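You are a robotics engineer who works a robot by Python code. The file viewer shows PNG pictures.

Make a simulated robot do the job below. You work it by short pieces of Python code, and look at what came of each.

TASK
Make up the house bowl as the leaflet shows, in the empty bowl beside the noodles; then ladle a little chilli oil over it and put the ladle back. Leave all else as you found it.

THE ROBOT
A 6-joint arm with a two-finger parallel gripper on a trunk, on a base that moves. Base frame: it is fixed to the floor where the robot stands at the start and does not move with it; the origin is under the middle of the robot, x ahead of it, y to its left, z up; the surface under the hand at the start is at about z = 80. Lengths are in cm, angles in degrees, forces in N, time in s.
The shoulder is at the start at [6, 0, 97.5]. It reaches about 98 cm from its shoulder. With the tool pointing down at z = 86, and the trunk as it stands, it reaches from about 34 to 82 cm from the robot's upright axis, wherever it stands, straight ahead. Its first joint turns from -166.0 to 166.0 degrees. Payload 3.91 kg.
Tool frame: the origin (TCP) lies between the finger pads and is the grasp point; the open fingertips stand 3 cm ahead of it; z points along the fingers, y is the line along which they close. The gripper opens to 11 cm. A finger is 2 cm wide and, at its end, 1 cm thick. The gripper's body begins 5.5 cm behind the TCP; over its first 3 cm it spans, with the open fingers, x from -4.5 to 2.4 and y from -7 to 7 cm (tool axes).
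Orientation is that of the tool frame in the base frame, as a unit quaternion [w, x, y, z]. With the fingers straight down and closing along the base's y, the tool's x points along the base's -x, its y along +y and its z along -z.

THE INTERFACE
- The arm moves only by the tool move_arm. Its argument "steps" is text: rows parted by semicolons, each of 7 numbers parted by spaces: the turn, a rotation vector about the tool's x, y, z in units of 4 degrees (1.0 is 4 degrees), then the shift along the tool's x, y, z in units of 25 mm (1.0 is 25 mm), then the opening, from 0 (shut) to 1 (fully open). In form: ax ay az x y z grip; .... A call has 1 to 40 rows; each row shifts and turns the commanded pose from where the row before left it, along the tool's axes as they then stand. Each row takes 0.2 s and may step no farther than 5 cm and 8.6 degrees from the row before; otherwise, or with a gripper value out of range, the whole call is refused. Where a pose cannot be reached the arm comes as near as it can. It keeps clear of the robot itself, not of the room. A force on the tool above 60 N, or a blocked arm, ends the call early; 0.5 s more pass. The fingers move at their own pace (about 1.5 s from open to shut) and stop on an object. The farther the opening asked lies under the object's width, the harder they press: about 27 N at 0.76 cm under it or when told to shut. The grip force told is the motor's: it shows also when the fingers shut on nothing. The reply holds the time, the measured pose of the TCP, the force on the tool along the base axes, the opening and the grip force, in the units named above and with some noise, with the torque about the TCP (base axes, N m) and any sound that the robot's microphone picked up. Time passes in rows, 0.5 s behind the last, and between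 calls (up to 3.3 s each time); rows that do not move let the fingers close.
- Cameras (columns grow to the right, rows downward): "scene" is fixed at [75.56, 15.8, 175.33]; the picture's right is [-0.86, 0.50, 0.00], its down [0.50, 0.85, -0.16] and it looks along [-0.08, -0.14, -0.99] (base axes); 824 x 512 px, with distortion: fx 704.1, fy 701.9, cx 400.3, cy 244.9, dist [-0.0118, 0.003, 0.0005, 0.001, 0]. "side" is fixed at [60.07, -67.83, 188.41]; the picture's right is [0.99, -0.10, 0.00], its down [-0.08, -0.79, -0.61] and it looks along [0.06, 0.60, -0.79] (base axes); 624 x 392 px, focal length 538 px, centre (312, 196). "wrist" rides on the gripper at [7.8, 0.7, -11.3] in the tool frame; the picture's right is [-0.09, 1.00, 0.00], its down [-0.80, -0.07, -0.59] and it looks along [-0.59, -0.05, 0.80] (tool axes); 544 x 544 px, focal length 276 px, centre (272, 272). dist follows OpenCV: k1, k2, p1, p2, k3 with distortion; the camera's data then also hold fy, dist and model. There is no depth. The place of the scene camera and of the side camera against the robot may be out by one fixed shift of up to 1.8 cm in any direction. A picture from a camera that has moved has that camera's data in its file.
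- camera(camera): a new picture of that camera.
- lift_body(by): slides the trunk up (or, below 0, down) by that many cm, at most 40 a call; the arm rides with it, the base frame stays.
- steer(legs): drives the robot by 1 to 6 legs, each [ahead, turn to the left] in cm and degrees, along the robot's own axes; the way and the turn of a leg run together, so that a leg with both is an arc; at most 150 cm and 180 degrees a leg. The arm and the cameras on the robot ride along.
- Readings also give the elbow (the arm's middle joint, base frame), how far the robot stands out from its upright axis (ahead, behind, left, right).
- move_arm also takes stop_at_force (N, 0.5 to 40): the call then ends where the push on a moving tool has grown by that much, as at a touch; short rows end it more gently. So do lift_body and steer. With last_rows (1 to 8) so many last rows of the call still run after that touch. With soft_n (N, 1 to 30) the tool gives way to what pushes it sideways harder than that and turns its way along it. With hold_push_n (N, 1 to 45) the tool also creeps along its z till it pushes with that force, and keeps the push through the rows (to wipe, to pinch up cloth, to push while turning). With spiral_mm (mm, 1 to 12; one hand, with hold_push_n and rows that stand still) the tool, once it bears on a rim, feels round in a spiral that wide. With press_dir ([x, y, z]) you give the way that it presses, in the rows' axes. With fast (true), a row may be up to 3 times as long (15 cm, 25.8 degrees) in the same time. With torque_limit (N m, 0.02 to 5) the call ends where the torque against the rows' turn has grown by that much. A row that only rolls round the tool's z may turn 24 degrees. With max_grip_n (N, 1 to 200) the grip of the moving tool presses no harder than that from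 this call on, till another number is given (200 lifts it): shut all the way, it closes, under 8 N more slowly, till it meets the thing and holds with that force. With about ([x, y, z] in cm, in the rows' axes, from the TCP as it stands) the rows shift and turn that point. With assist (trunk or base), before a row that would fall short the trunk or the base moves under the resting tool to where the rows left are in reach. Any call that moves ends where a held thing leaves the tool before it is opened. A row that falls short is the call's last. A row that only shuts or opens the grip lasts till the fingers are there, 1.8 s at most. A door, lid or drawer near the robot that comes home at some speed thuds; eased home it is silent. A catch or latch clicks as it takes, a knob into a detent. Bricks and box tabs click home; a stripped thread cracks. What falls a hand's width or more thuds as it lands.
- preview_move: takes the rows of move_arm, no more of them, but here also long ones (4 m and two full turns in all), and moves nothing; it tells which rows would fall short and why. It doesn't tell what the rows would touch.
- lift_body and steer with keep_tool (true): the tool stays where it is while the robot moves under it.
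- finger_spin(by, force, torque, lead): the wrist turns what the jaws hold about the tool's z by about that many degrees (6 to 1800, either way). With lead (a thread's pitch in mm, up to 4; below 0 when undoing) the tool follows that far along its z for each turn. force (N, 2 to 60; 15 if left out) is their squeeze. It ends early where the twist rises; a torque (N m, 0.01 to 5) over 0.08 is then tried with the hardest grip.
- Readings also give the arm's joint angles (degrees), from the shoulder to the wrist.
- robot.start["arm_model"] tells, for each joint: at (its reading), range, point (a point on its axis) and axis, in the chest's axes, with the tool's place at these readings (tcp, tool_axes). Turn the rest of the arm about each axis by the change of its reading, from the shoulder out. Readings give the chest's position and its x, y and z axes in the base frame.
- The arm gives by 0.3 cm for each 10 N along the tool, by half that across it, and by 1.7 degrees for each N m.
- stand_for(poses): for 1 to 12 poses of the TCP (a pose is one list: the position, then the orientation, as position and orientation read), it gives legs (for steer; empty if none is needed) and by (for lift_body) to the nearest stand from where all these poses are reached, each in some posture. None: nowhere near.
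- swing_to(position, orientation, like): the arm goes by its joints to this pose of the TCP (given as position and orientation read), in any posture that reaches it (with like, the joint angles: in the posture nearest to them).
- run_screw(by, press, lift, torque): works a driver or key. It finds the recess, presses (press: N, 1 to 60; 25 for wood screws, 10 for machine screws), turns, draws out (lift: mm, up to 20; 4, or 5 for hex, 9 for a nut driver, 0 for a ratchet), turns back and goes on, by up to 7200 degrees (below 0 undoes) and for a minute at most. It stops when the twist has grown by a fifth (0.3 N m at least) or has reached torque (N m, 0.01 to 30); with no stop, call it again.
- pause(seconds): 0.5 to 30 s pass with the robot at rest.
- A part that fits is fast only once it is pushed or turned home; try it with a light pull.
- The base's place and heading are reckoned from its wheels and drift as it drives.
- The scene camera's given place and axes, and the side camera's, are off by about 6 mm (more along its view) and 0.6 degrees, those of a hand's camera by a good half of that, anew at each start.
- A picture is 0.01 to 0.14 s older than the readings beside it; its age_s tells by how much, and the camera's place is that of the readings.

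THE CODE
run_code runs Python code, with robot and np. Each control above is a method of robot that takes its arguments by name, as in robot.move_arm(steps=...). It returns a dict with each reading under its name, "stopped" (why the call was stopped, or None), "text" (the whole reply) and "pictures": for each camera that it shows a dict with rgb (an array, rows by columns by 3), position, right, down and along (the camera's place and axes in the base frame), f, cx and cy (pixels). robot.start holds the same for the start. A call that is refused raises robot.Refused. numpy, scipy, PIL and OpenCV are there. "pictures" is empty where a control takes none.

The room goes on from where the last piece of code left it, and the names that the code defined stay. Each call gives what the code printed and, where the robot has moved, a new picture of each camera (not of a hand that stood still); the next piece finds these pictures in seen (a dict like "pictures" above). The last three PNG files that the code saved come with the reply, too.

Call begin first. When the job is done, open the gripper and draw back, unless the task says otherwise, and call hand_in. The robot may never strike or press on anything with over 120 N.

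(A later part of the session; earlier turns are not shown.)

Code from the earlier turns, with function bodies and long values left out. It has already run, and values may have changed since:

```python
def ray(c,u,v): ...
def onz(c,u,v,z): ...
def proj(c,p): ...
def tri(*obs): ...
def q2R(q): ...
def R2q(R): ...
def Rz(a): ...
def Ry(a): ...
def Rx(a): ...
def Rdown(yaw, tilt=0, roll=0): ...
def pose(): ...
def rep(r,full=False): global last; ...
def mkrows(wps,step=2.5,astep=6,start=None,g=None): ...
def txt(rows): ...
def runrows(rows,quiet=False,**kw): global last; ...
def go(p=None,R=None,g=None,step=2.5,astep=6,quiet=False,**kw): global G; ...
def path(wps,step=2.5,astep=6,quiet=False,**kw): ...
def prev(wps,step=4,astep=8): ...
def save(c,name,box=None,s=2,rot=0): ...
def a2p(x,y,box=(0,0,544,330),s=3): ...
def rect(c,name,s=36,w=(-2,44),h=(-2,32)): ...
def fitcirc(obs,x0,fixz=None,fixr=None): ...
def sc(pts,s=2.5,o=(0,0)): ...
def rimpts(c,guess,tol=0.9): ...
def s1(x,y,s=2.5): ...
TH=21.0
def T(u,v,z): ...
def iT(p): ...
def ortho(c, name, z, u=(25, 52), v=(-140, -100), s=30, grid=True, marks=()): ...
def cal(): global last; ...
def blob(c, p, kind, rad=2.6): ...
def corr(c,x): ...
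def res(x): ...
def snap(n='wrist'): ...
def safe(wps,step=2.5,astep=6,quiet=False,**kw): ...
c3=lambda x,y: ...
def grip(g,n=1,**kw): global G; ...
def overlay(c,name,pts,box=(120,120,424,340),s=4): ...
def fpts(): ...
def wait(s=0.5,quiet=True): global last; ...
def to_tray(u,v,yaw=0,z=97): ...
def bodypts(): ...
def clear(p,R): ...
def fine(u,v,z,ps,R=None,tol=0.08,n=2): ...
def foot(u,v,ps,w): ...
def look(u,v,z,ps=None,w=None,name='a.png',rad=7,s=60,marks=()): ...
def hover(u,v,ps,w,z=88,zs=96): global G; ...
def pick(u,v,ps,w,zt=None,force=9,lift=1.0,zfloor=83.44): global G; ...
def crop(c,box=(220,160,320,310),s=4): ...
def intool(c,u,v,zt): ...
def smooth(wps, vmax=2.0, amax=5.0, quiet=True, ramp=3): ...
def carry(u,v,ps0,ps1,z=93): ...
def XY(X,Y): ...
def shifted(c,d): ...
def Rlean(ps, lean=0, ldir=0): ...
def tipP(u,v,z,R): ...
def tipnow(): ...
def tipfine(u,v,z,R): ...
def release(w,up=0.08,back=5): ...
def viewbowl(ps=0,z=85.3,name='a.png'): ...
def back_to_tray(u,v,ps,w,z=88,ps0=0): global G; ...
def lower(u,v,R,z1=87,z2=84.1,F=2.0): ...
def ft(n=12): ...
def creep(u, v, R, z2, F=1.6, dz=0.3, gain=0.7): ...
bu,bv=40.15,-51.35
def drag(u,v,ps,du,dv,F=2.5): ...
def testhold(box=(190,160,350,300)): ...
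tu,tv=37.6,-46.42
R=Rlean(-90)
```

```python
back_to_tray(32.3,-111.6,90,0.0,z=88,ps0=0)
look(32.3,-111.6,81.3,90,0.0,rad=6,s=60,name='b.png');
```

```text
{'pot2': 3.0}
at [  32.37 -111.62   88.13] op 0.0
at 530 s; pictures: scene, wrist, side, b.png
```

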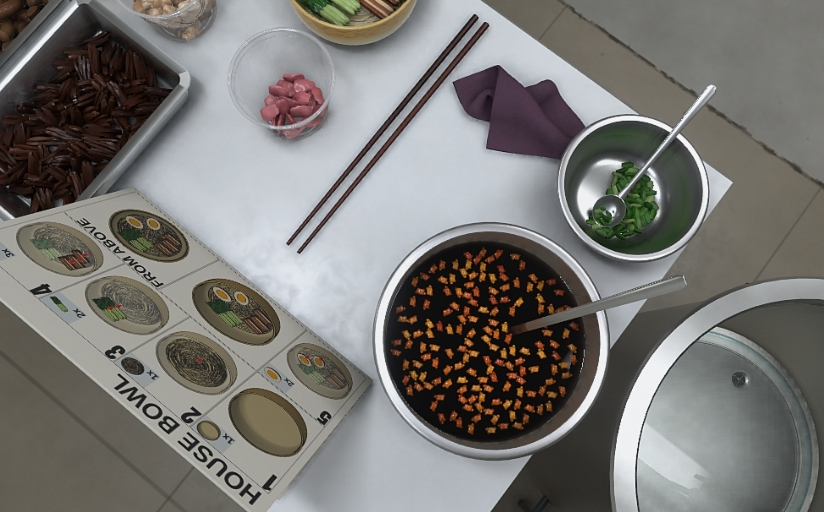

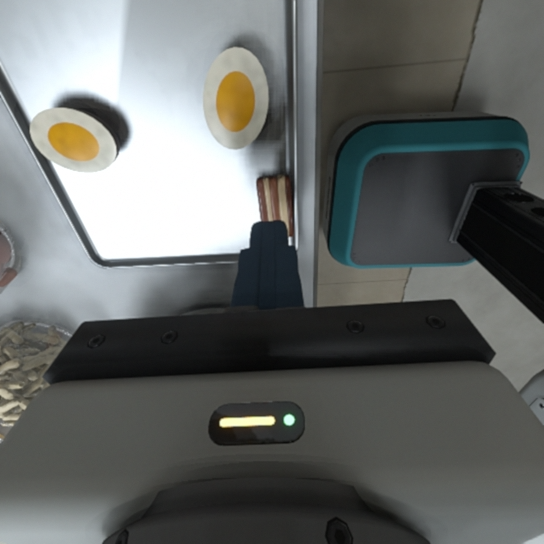

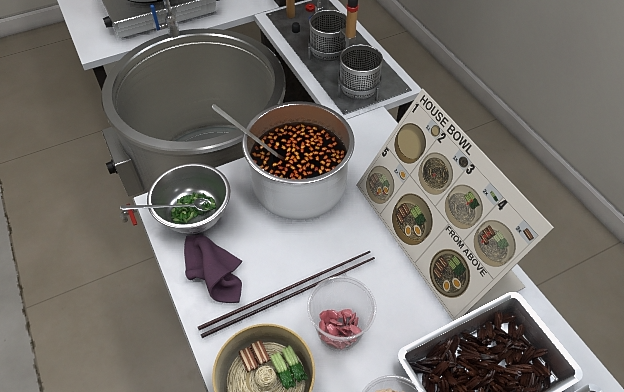

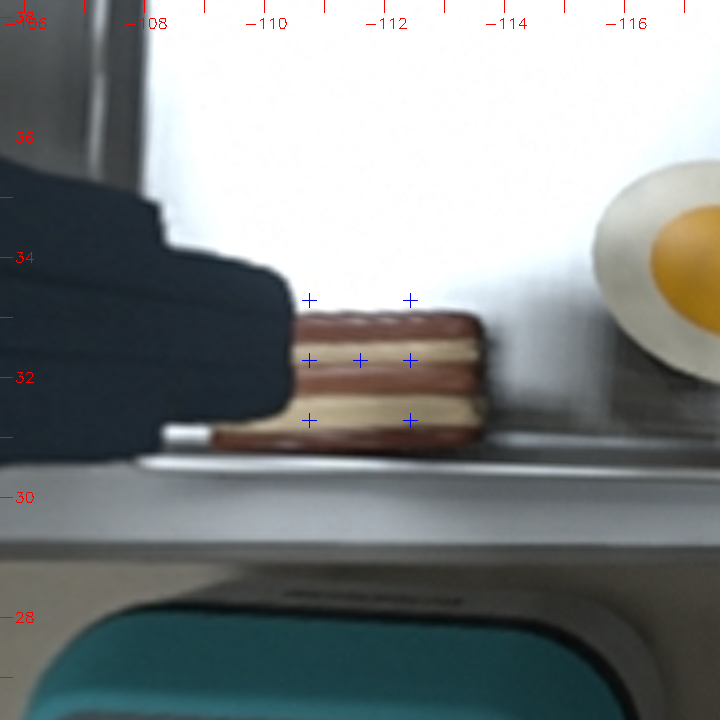

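```python
drag(32.1,-111.4,90,7.0,-2.2)
print(clear(T(38.4,-113.4,83.4),Rdown(TH)))
hover(38.4,-113.4,0,5.6,zs=98)
look(38.4,-113.4,81.1,0,5.6,rad=6,s=60);
```

```text
at [  32.08 -111.4    85.75] op 0.0
t 534.7 p [69.87, -92.43, 84.24] z [-0.  0. -1.] y [-0.93 -0.36  0.  ] F [0.2, -0.2, 0.9] T [-0.01, -0.01, -0.03] op 0.0 ff 20.9 J [35.9, 37.3, 0.0, 119.1, 0.0, 23.7, -128.8] stop stopped in row 9: the force on the tool changed by as much as was asked; the commanded pose now lies on the row's line, as far along as the tool got
   | joints allow a turn about the tool's z of: [300.0, -40.0]
   | stopped in row 9: the force on the tool changed by as much as was asked; the commanded pose now lies on the row's line, as far along as the tool got
touch [  32.1  -111.33   81.24] [-0.13, -0.16, 0.72]
t 540.2 p [77.03, -92.2, 84.34] z [-0.  0. -1.] y [-0.93 -0.36  0.  ] F [-0.2, 0.6, 3.0] T [-0.03, 0.03, 0.0] op 0.0 ff 20.9 J [33.1, 42.9, 0.0, 105.8, 0.0, 31.6, -125.9] stop None
   | joints allow a turn about the tool's z of: [290.0, -40.0]
[  38.86 -113.67   81.34]
{'pot2': 2.3}
at [  38.39 -113.6    88.06] op 5.63
at 550 s; pictures: scene, wrist, side, a.png
```

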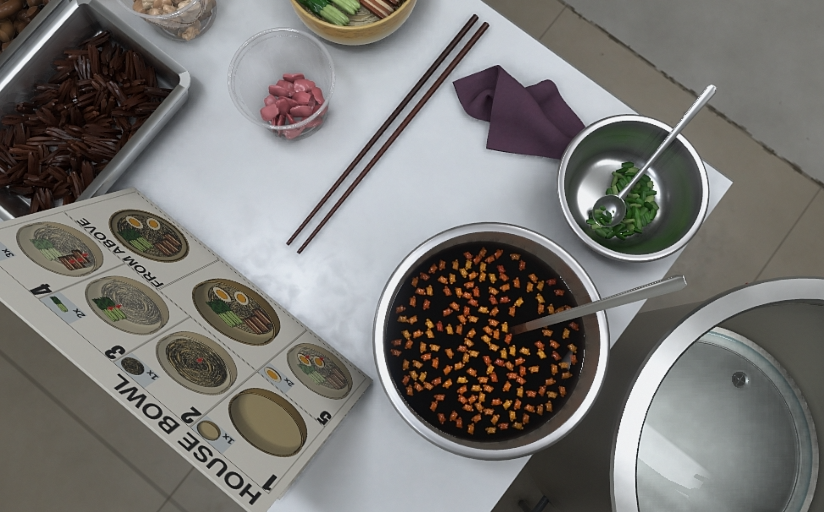

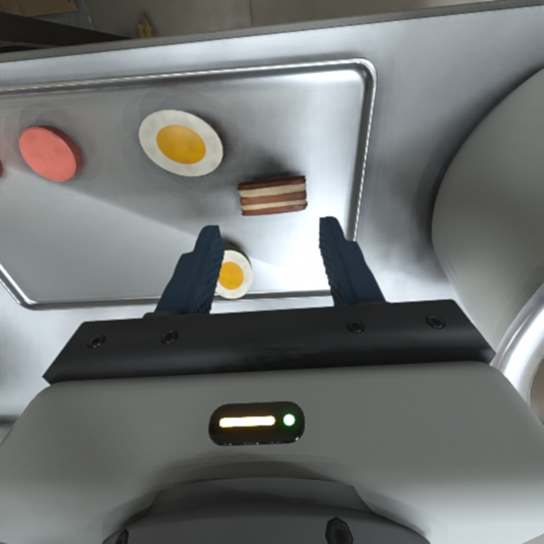

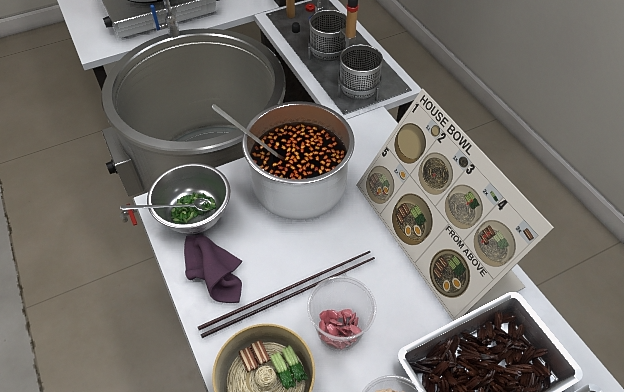

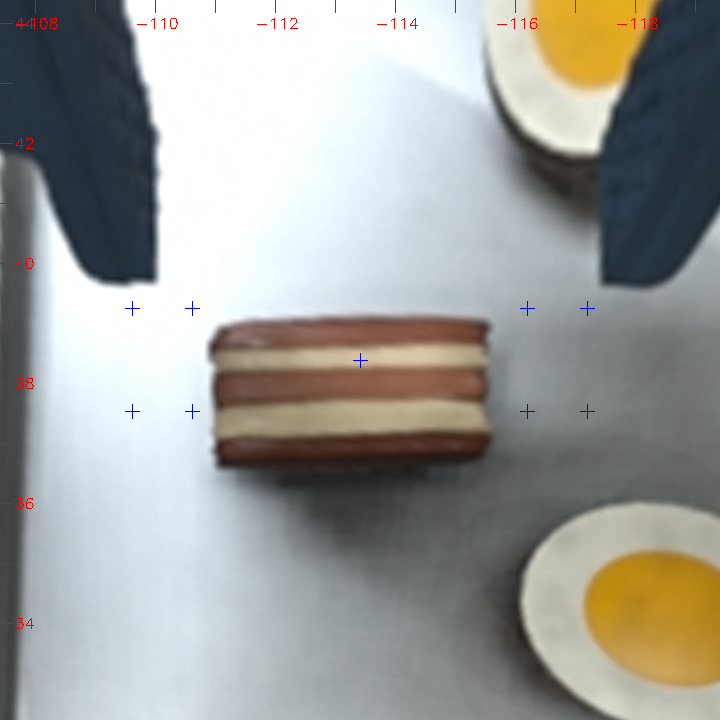

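```python
if pick(37.95,-113.3,1.5,5.6): testhold()
```

```text
at [  37.78 -113.14   85.42] op 5.63
t 556.4 p [76.15, -92.22, 83.41] z [-0.01  0.   -1.  ] y [-0.38  0.92  0.  ] F [0.4, 0.1, 0.4] T [-0.03, 0.01, -0.01] op 5.63 ff 0.0 J [33.5, 43.0, 0.0, 107.6, -0.2, 29.7, -37.5] stop stopped in row 12: the force on the tool changed by as much as was asked; the commanded pose now lies on the row's line, as far along as the tool got
   | joints allow a turn about the tool's z of: [210.0, -130.0]
   | stopped in row 12: the force on the tool changed by as much as was asked; the commanded pose now lies on the row's line, as far along as the tool got
down [  38.04 -113.38   83.42] [-0.25, 0.05, 0.63]
grip 4.57 7.5 [  38.07 -113.4    83.41] [-0.35, -0.54, 0.61]
t 561.9 p [76.04, -92.18, 84.41] z [-0.01 -0.   -1.  ] y [-0.39  0.92  0.  ] F [-0.5, 0.3, -0.6] T [0.0, 0.01, -0.02] op 4.57 ff 7.6 J [33.5, 41.8, 0.0, 107.8, -0.4, 30.8, -37.7] stop None
   | mean force: [0.04, 0.18, -0.12]
4.57 8.0
at 565 s; pictures: scene, wrist, side, a.png
```

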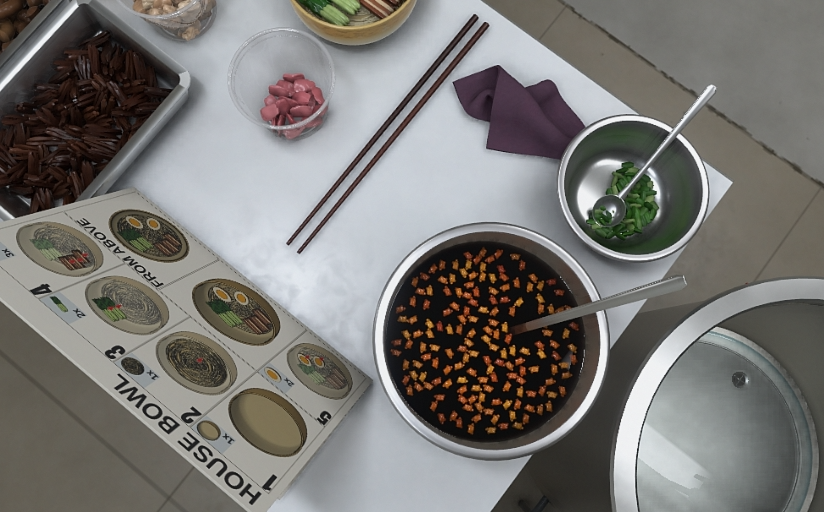

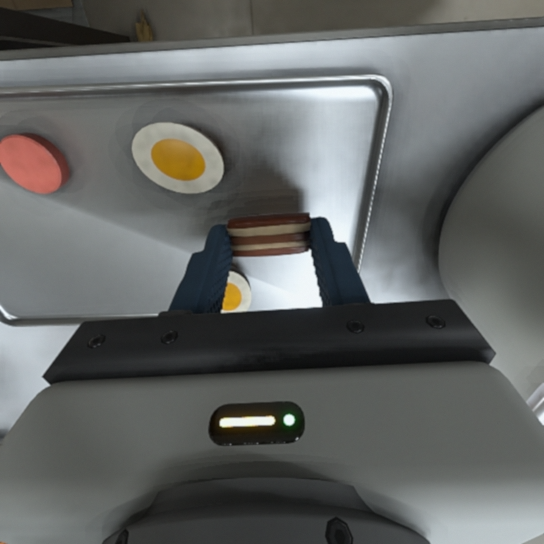

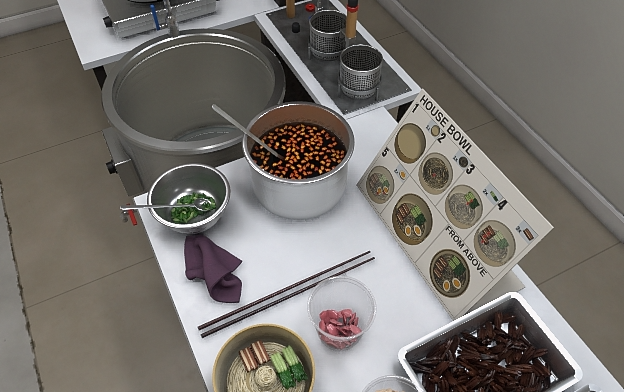

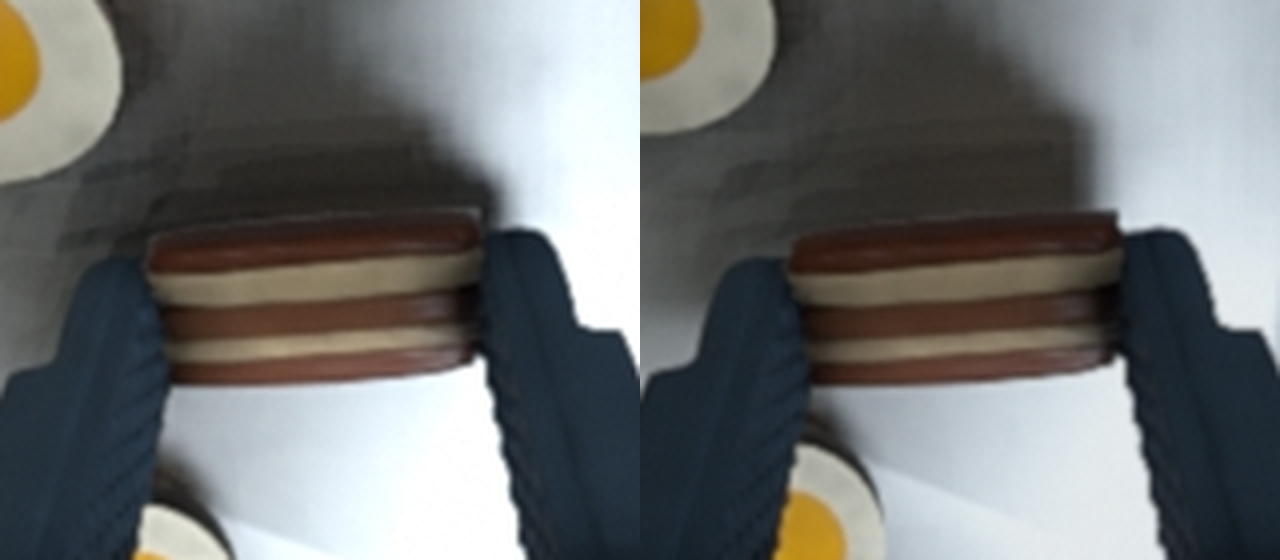

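```python
c=snap(); a=intool(c,269,215,2.9); b=intool(c,271,255,2.2); off=((a+b)/2)[0]; print(a,b,off)
tu,tv=XY(-3.15,-4.15+off)
carry(tu,tv,1.5,0,z=91)
look(bu-2,bv+2,85.2,rad=8,s=55,marks=foot(tu,tv,0,4.6)+[(tu+a-off,tv+b) for a in(-1.1,1.1) for b in(-2.25,2.25)]);
```

```text
[0.99 0.12 2.9 ] [-1.24  0.03  2.2 ] -0.12392166317098097
at [ 35.94 -48.17  90.99] op 4.57
at 581 s; pictures: scene, wrist, side, a.png
```

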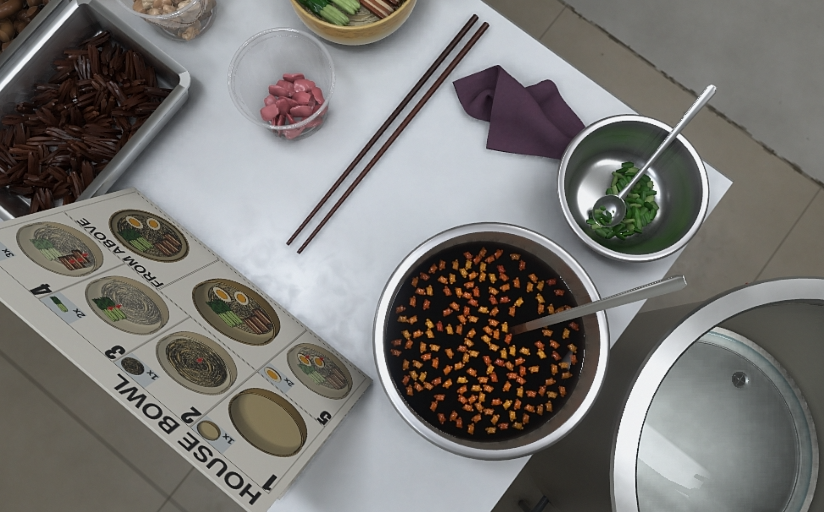

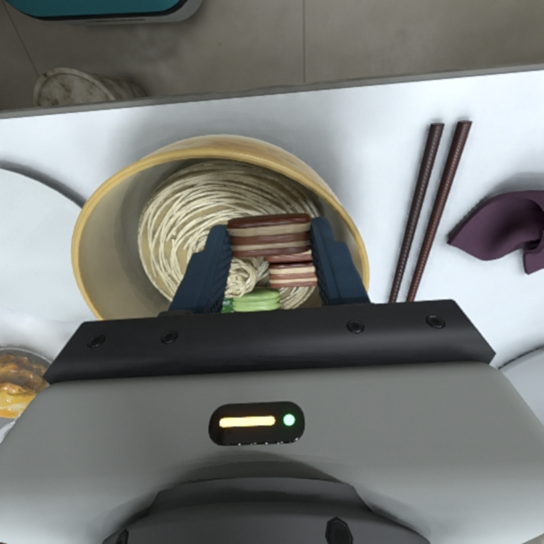

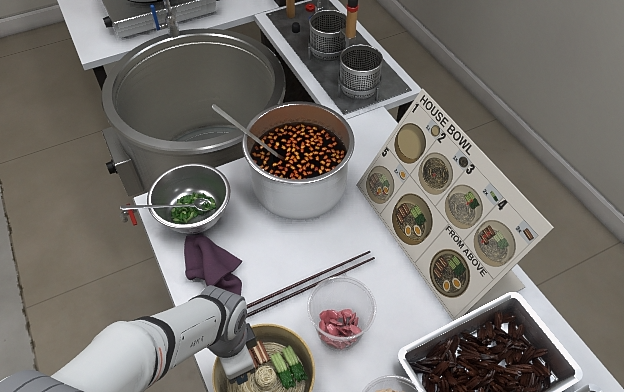

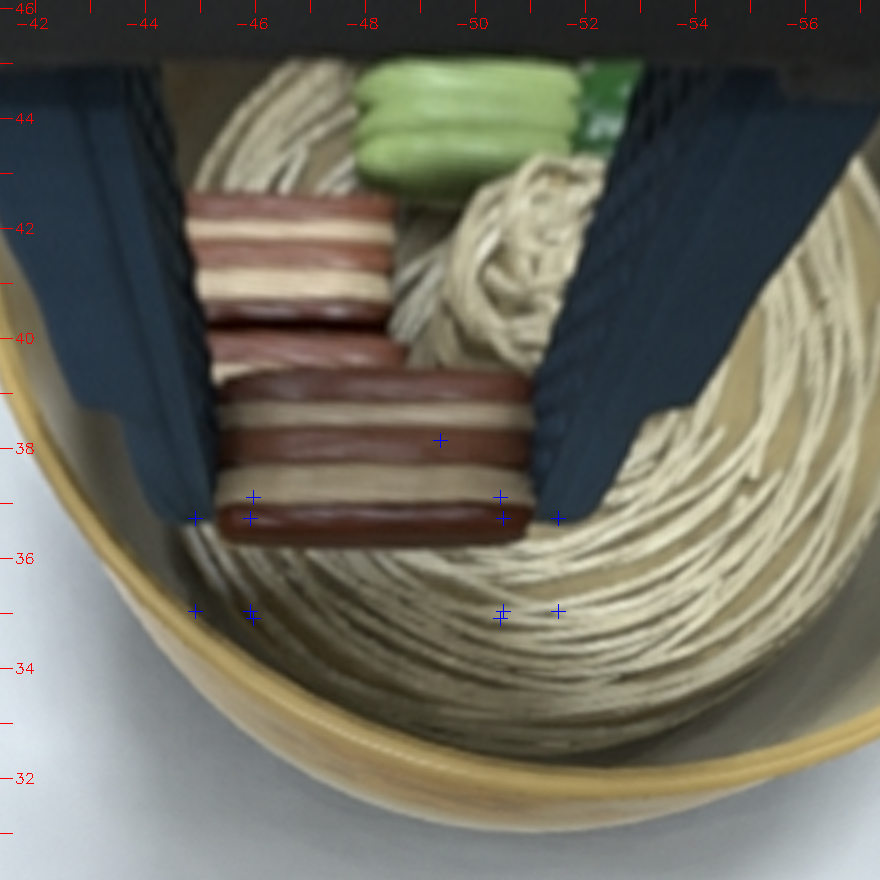

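```python
R=Rlean(0)
r=lower(36.02,-48.27,R)
if tipnow()[2]<84.7:
    release(5.1); viewbowl(0)
```

```text
at [ 36.18 -48.31  90.09] op 4.57
tip [ 36.19 -48.3   87.09]
t 588.0 p [51.0, -32.14, 87.44] z [-0.  0. -1.] y [-0.36  0.93  0.  ] F [0.4, -0.2, 1.3] T [0.01, 0.02, 0.0] op 4.57 ff 7.6 J [-44.1, 39.3, 0.0, 106.0, 0.0, 34.6, 41.2] stop stopped in row 15: the force on the tool changed by as much as was asked; the commanded pose now lies on the row's line, as far along as the tool got
   | joints allow a turn about the tool's z of: [130.0, -210.0]
   | stopped in row 15: the force on the tool changed by as much as was asked; the commanded pose now lies on the row's line, as far along as the tool got
tip [ 36.1  -48.28  84.44] [0.02, -0.09, 0.52] op 4.57
open 5.15 [0.02, 0.12, -0.15]
bowl [ 40.28 -51.46  88.26]
at 596 s; pictures: scene, wrist, side, a.png
```

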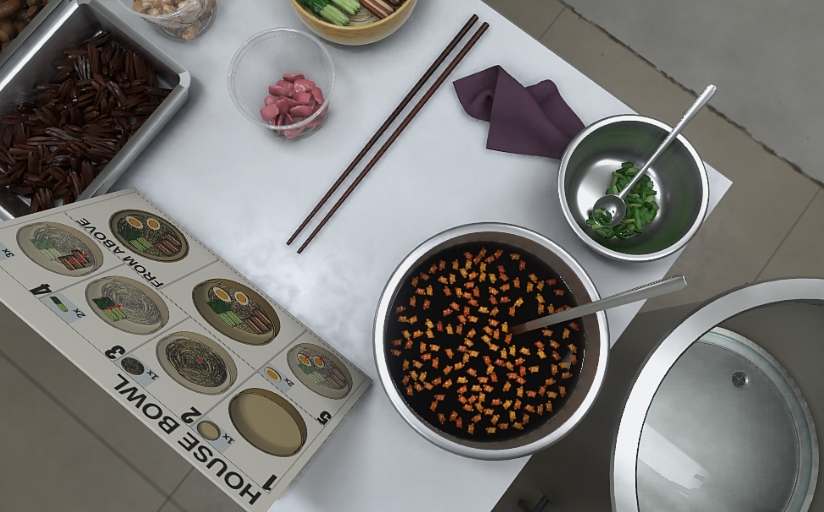

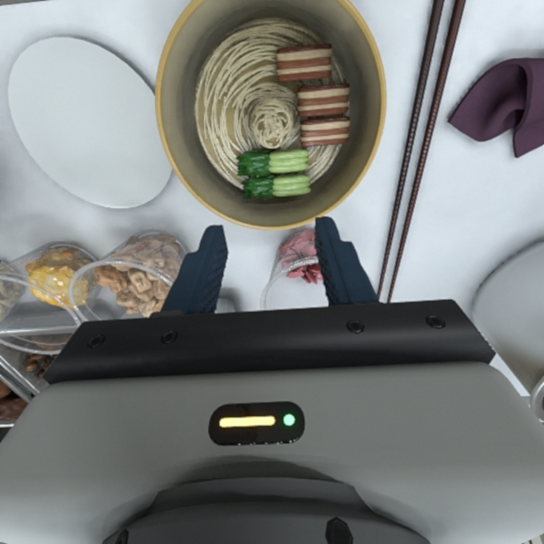

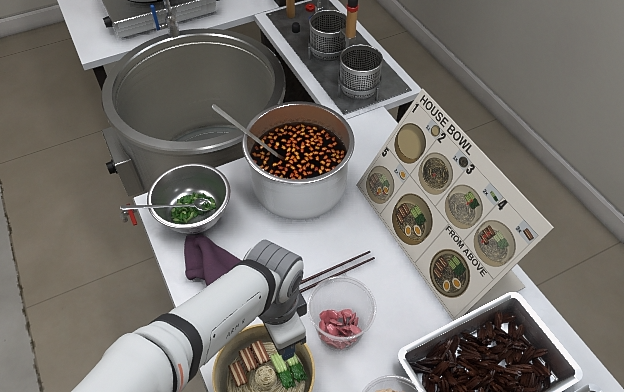

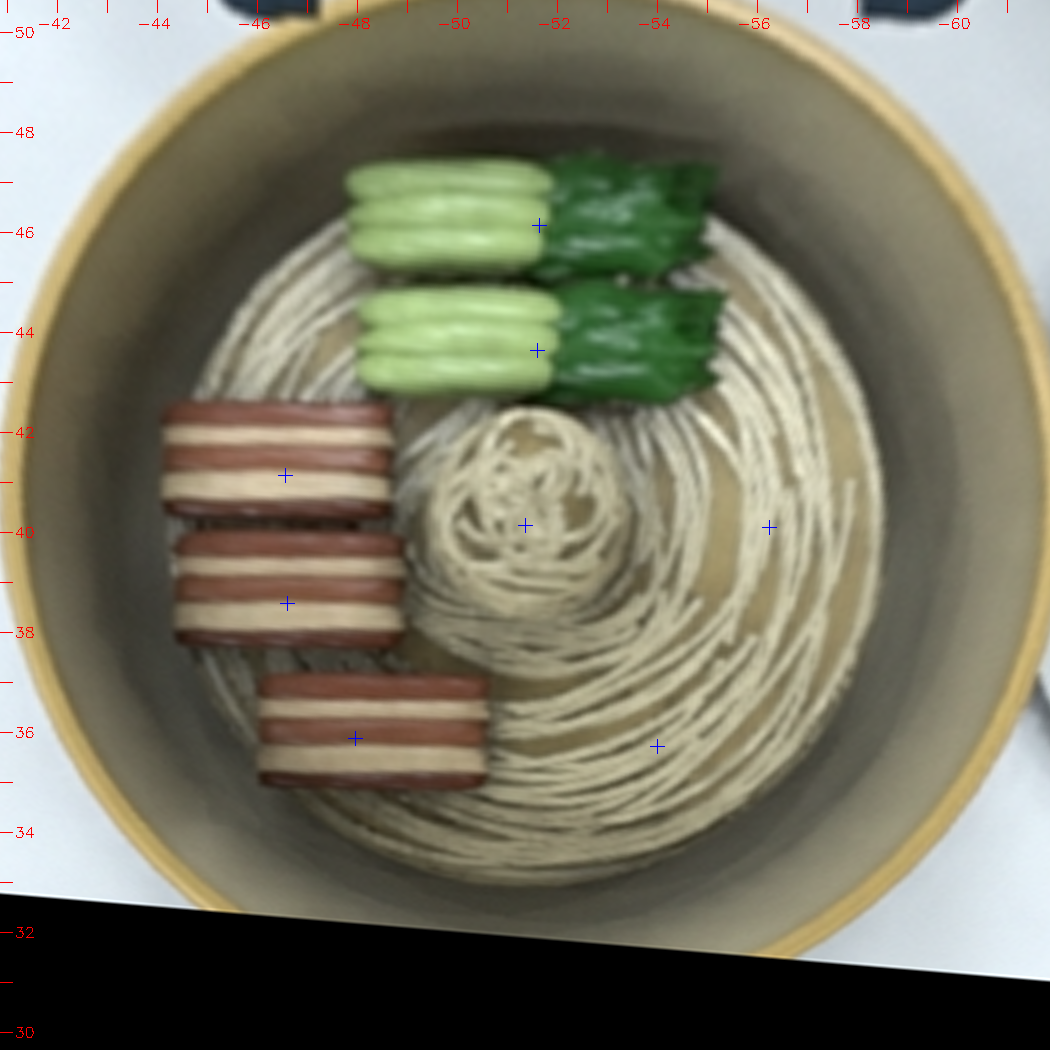

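```python
back_to_tray(43.4,-116.9,-5,5.0,z=90,ps0=0)
look(43.4,-116.9,82.35,-5,5.0,rad=5,s=70);
```

```text
{'nutcup': 2.1, 'sauscup': 2.5}
at [  43.3  -116.9    90.08] op 4.99
at 606 s; pictures: scene, wrist, side, a.png
```

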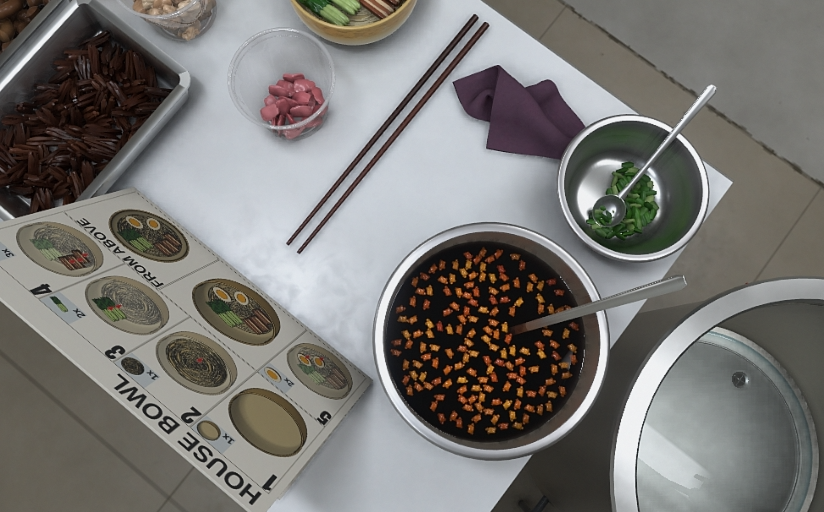

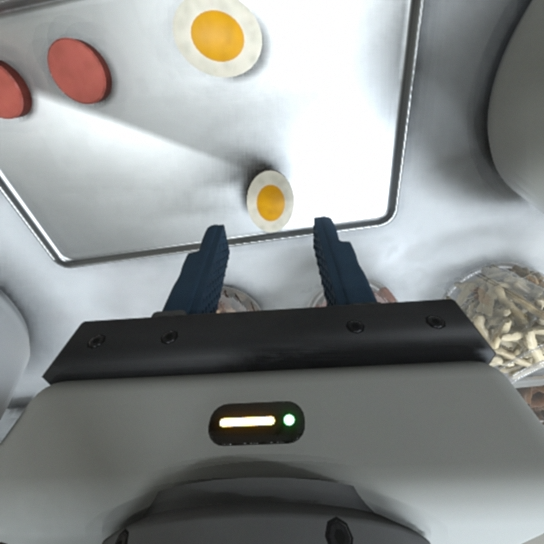

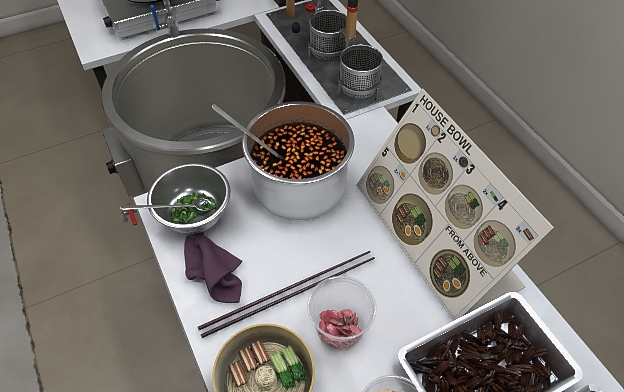

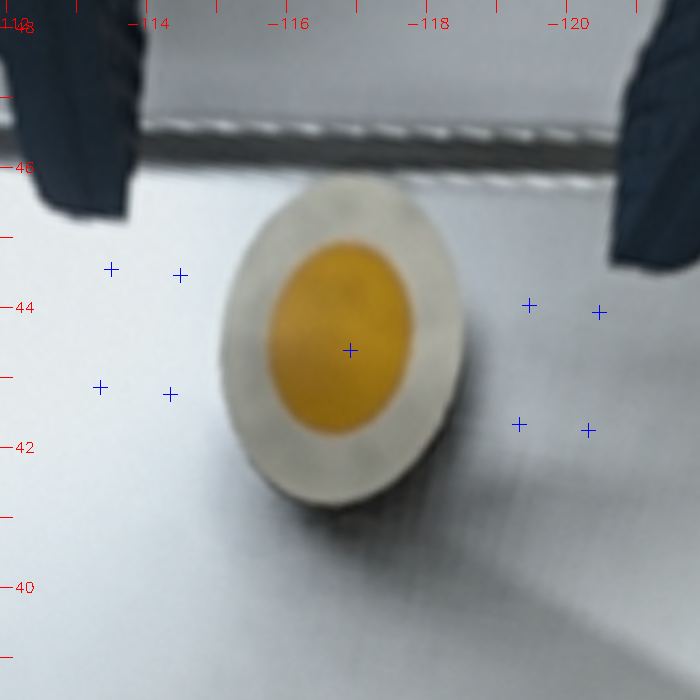

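```python
print(clear(T(43.55,-116.78,83.8),Rdown(TH-10)))
if pick(43.55,-116.78,-10,4.8,zt=83.8,force=5): testhold()
```

```text
{'nutcup': 2.5, 'sauscup': 1.7}
at [  43.42 -116.78   86.07] op 4.84
down [  43.49 -116.74   83.8 ] [0.05, 0.26, 0.11]
grip 3.32 7.0 [  43.61 -116.84   83.77] [0.25, -0.1, 0.47]
t 618.4 p [82.6, -93.32, 84.73] z [-0.  0. -1.] y [-0.19  0.98  0.  ] F [-0.3, 0.0, 0.3] T [0.0, 0.0, 0.0] op 3.32 ff 6.4 J [32.9, 47.5, 0.0, 94.1, 0.3, 38.5, -25.8] stop None
   | mean force: [0.02, -0.16, -0.37]
3.32 6.6
at 622 s; pictures: scene, wrist, side, a.png
```

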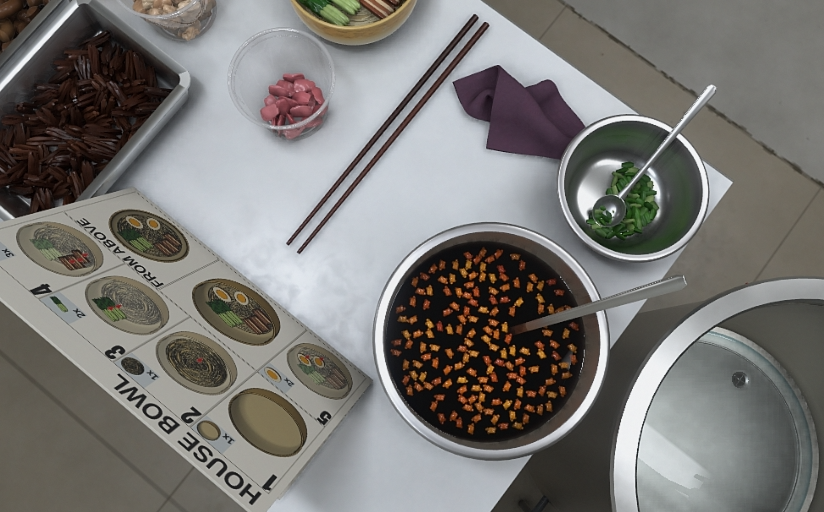

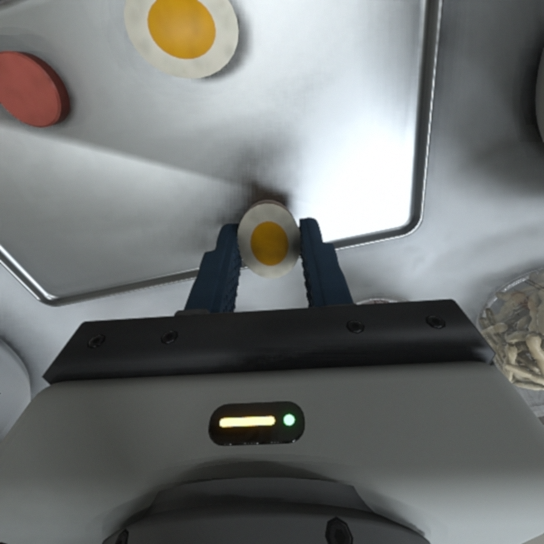

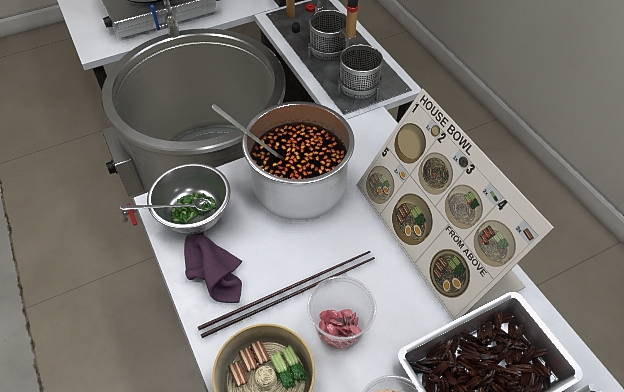

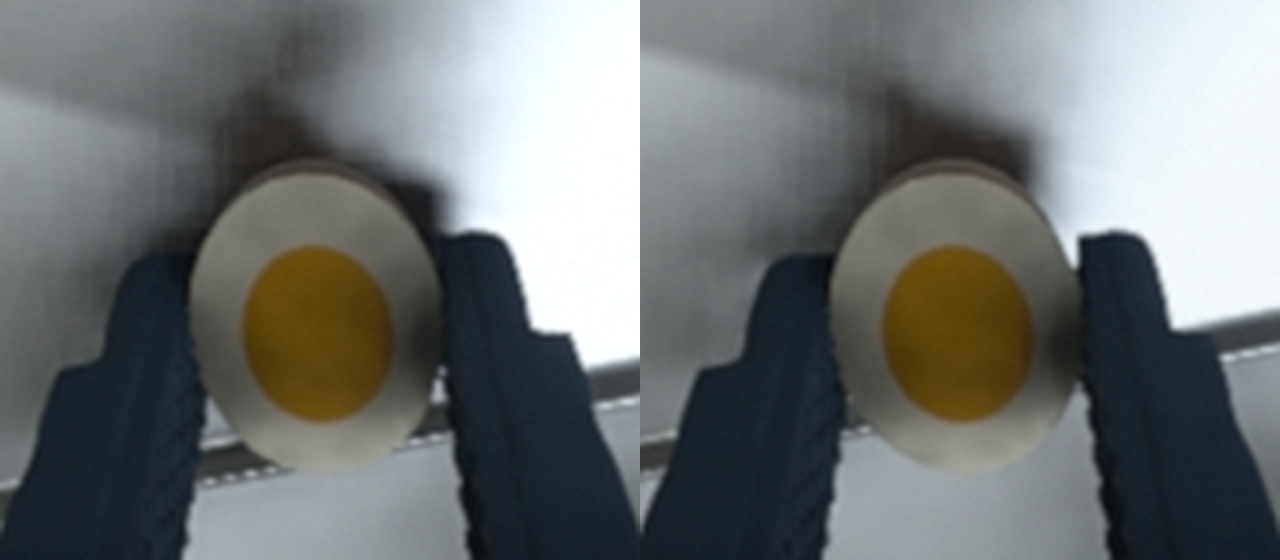

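```python
c=snap(); a=intool(c,267,202.5,1.45); b=intool(c,272,277.5,1.45); off=((a+b)/2)[0]; print(a,b,off)
bu,bv=40.22,-51.43
tu,tv=XY(5.0+off,-0.1)
carry(tu,tv,-10,-90,z=91.5)
look(bu,bv-2,85.4,rad=8,s=55,marks=foot(tu,tv,-90,4.0)+[(tu,tv+off+b) for b in(-2.3,2.3)]);
```

```text
[2.27 0.17 1.45] [-2.37  0.05  1.45] -0.04728026889473158
at [ 40.21 -56.44  91.51] op 3.32
at 637 s; pictures: scene, wrist, side, a.png
```

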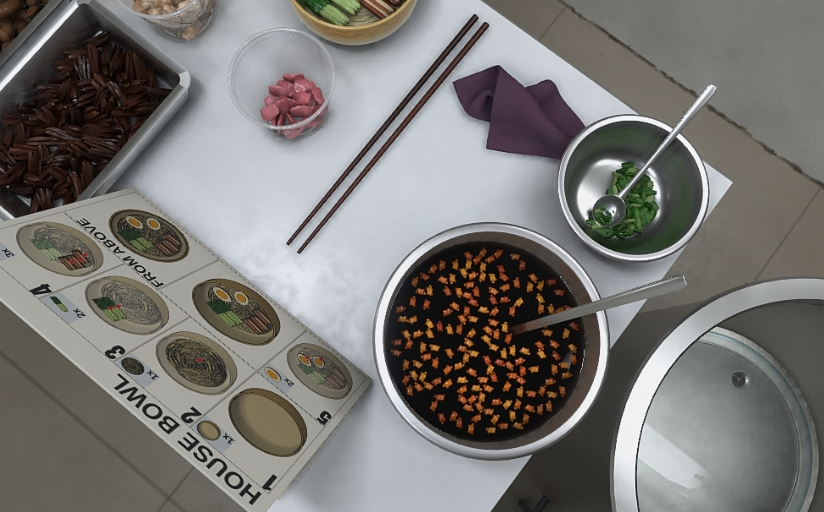

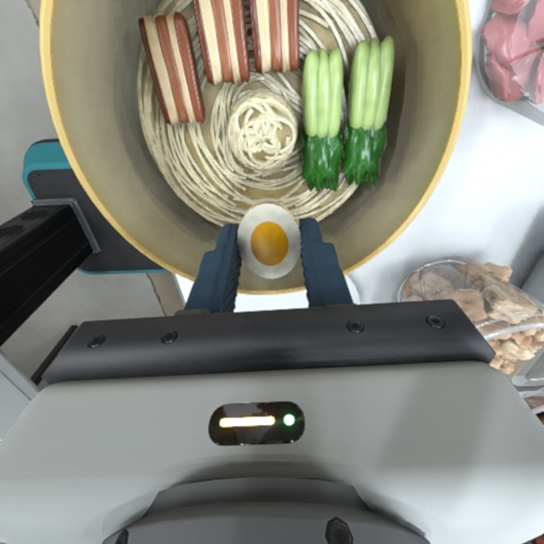

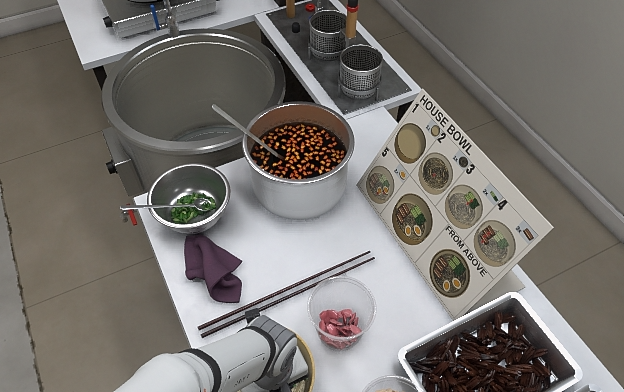

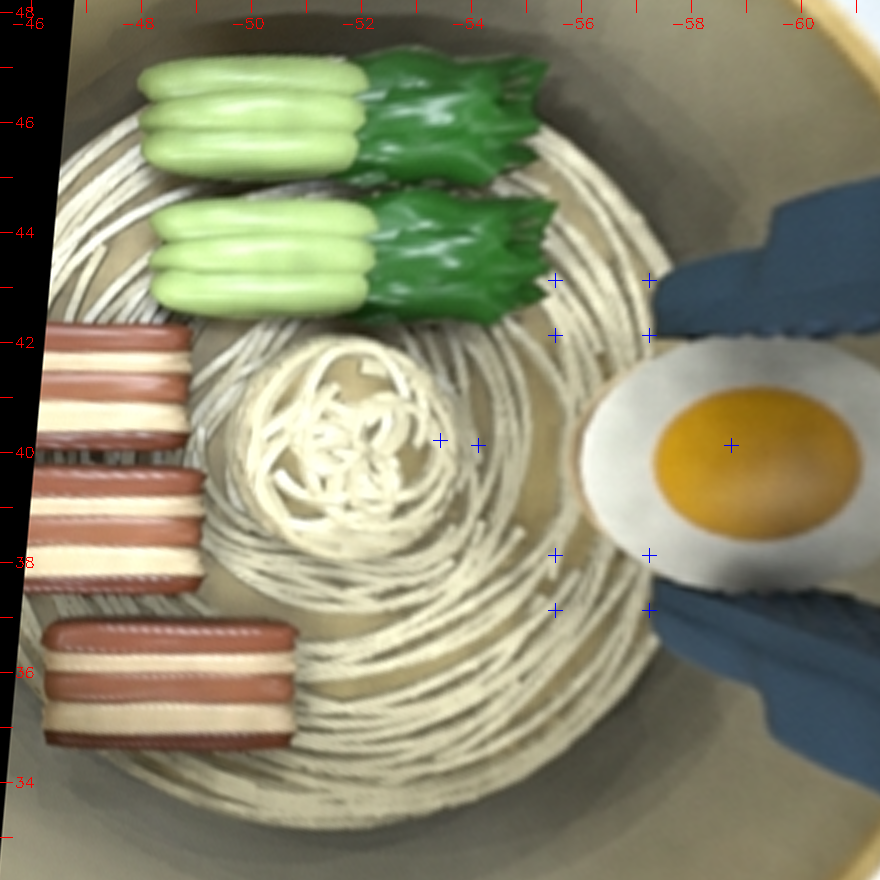

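```python
R=Rlean(-90)
r=lower(39.95,-56.62,R,z2=84.55)
if tipnow()[2]<85.1:
    release(4.1,up=0); viewbowl(-20,z=86)
```

```text
at [ 39.98 -56.65  89.93] op 3.32
tip [ 39.97 -56.64  86.93]
t 643.7 p [57.52, -38.63, 87.84] z [ 0.  0. -1.] y [0.93 0.36 0.  ] F [-0.3, 0.6, 2.3] T [-0.04, -0.02, 0.02] op 3.32 ff 6.4 J [-34.1, 37.2, 0.0, 109.7, -0.2, 33.1, 121.3] stop stopped in row 12: the force on the tool changed by as much as was asked; the commanded pose now lies on the row's line, as far along as the tool got
   | joints allow a turn about the tool's z of: [50.0, -290.0]
   | stopped in row 12: the force on the tool changed by as much as was asked; the commanded pose now lies on the row's line, as far along as the tool got
tip [ 39.86 -56.68  84.84] [-0.01, 0.15, 0.74] op 3.32
open 4.13 [0.26, 0.41, 0.08]
bowl [ 40.14 -51.57  88.26]
at 653 s; pictures: scene, wrist, side, a.png
```

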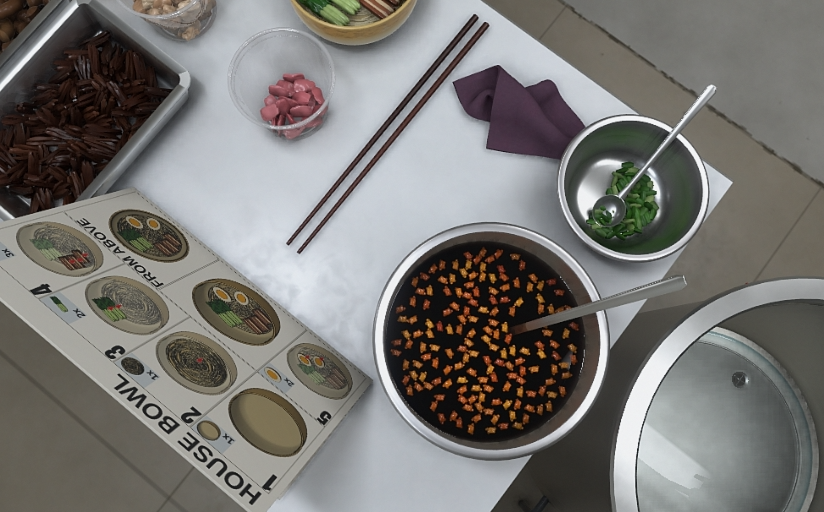

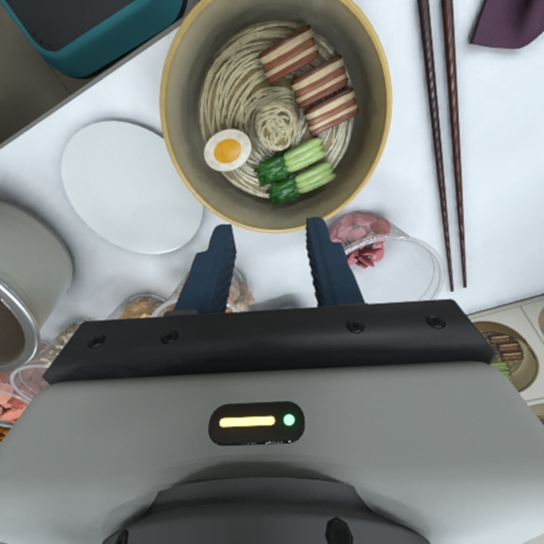

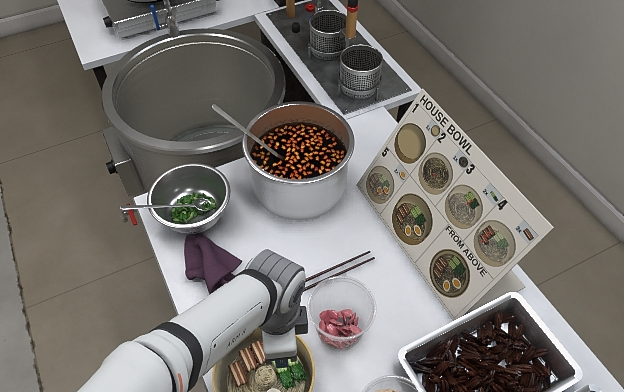

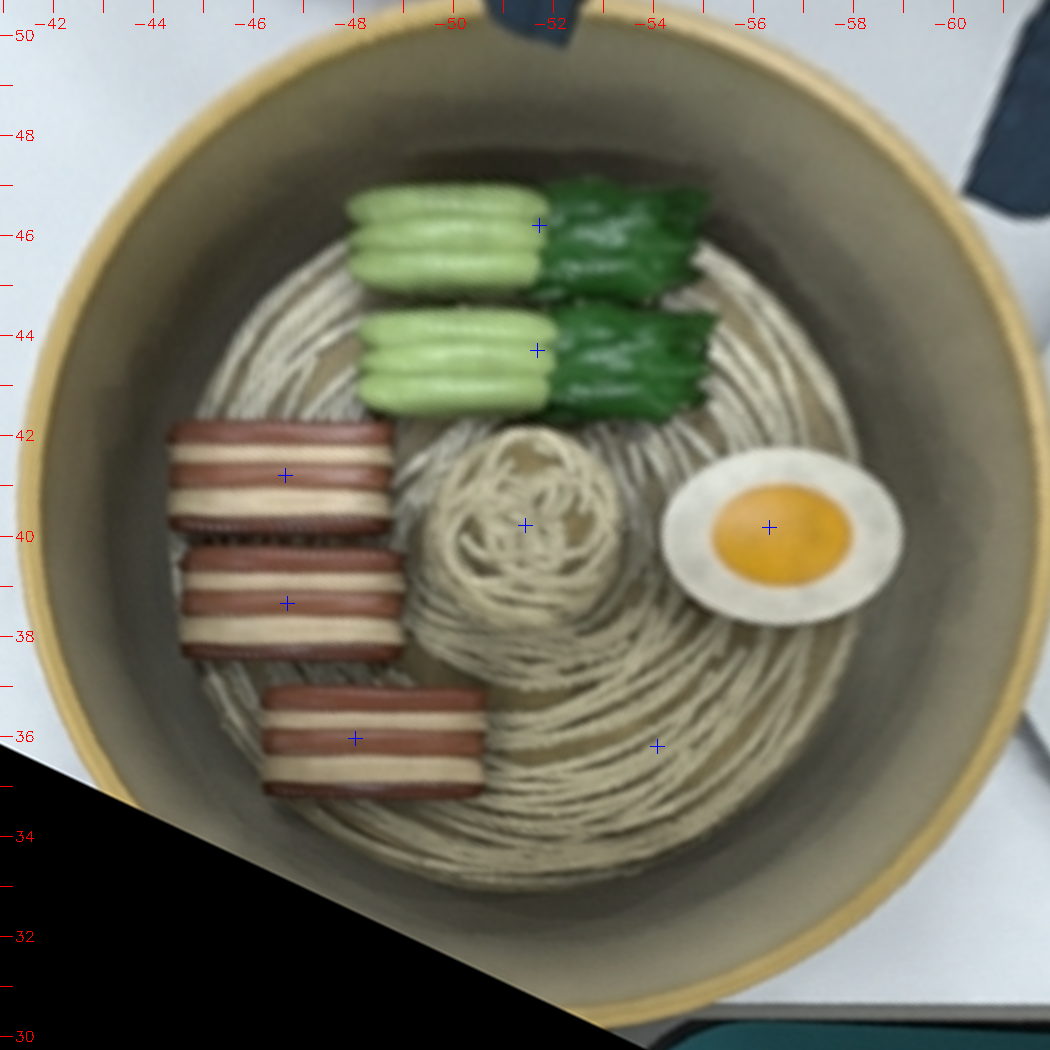

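```python
back_to_tray(33.75,-118.15,78,4.1,z=90,ps0=-20)
look(33.75,-118.15,82.35,78,4.1,rad=5,s=70);
look(33.75,-118.15,81.2,78,4.1,rad=5,s=70,name='b.png');
```

```text
{}
at [  33.84 -118.12   90.1 ] op 4.13
at 663 s; pictures: scene, wrist, side, a.png, b.png
```

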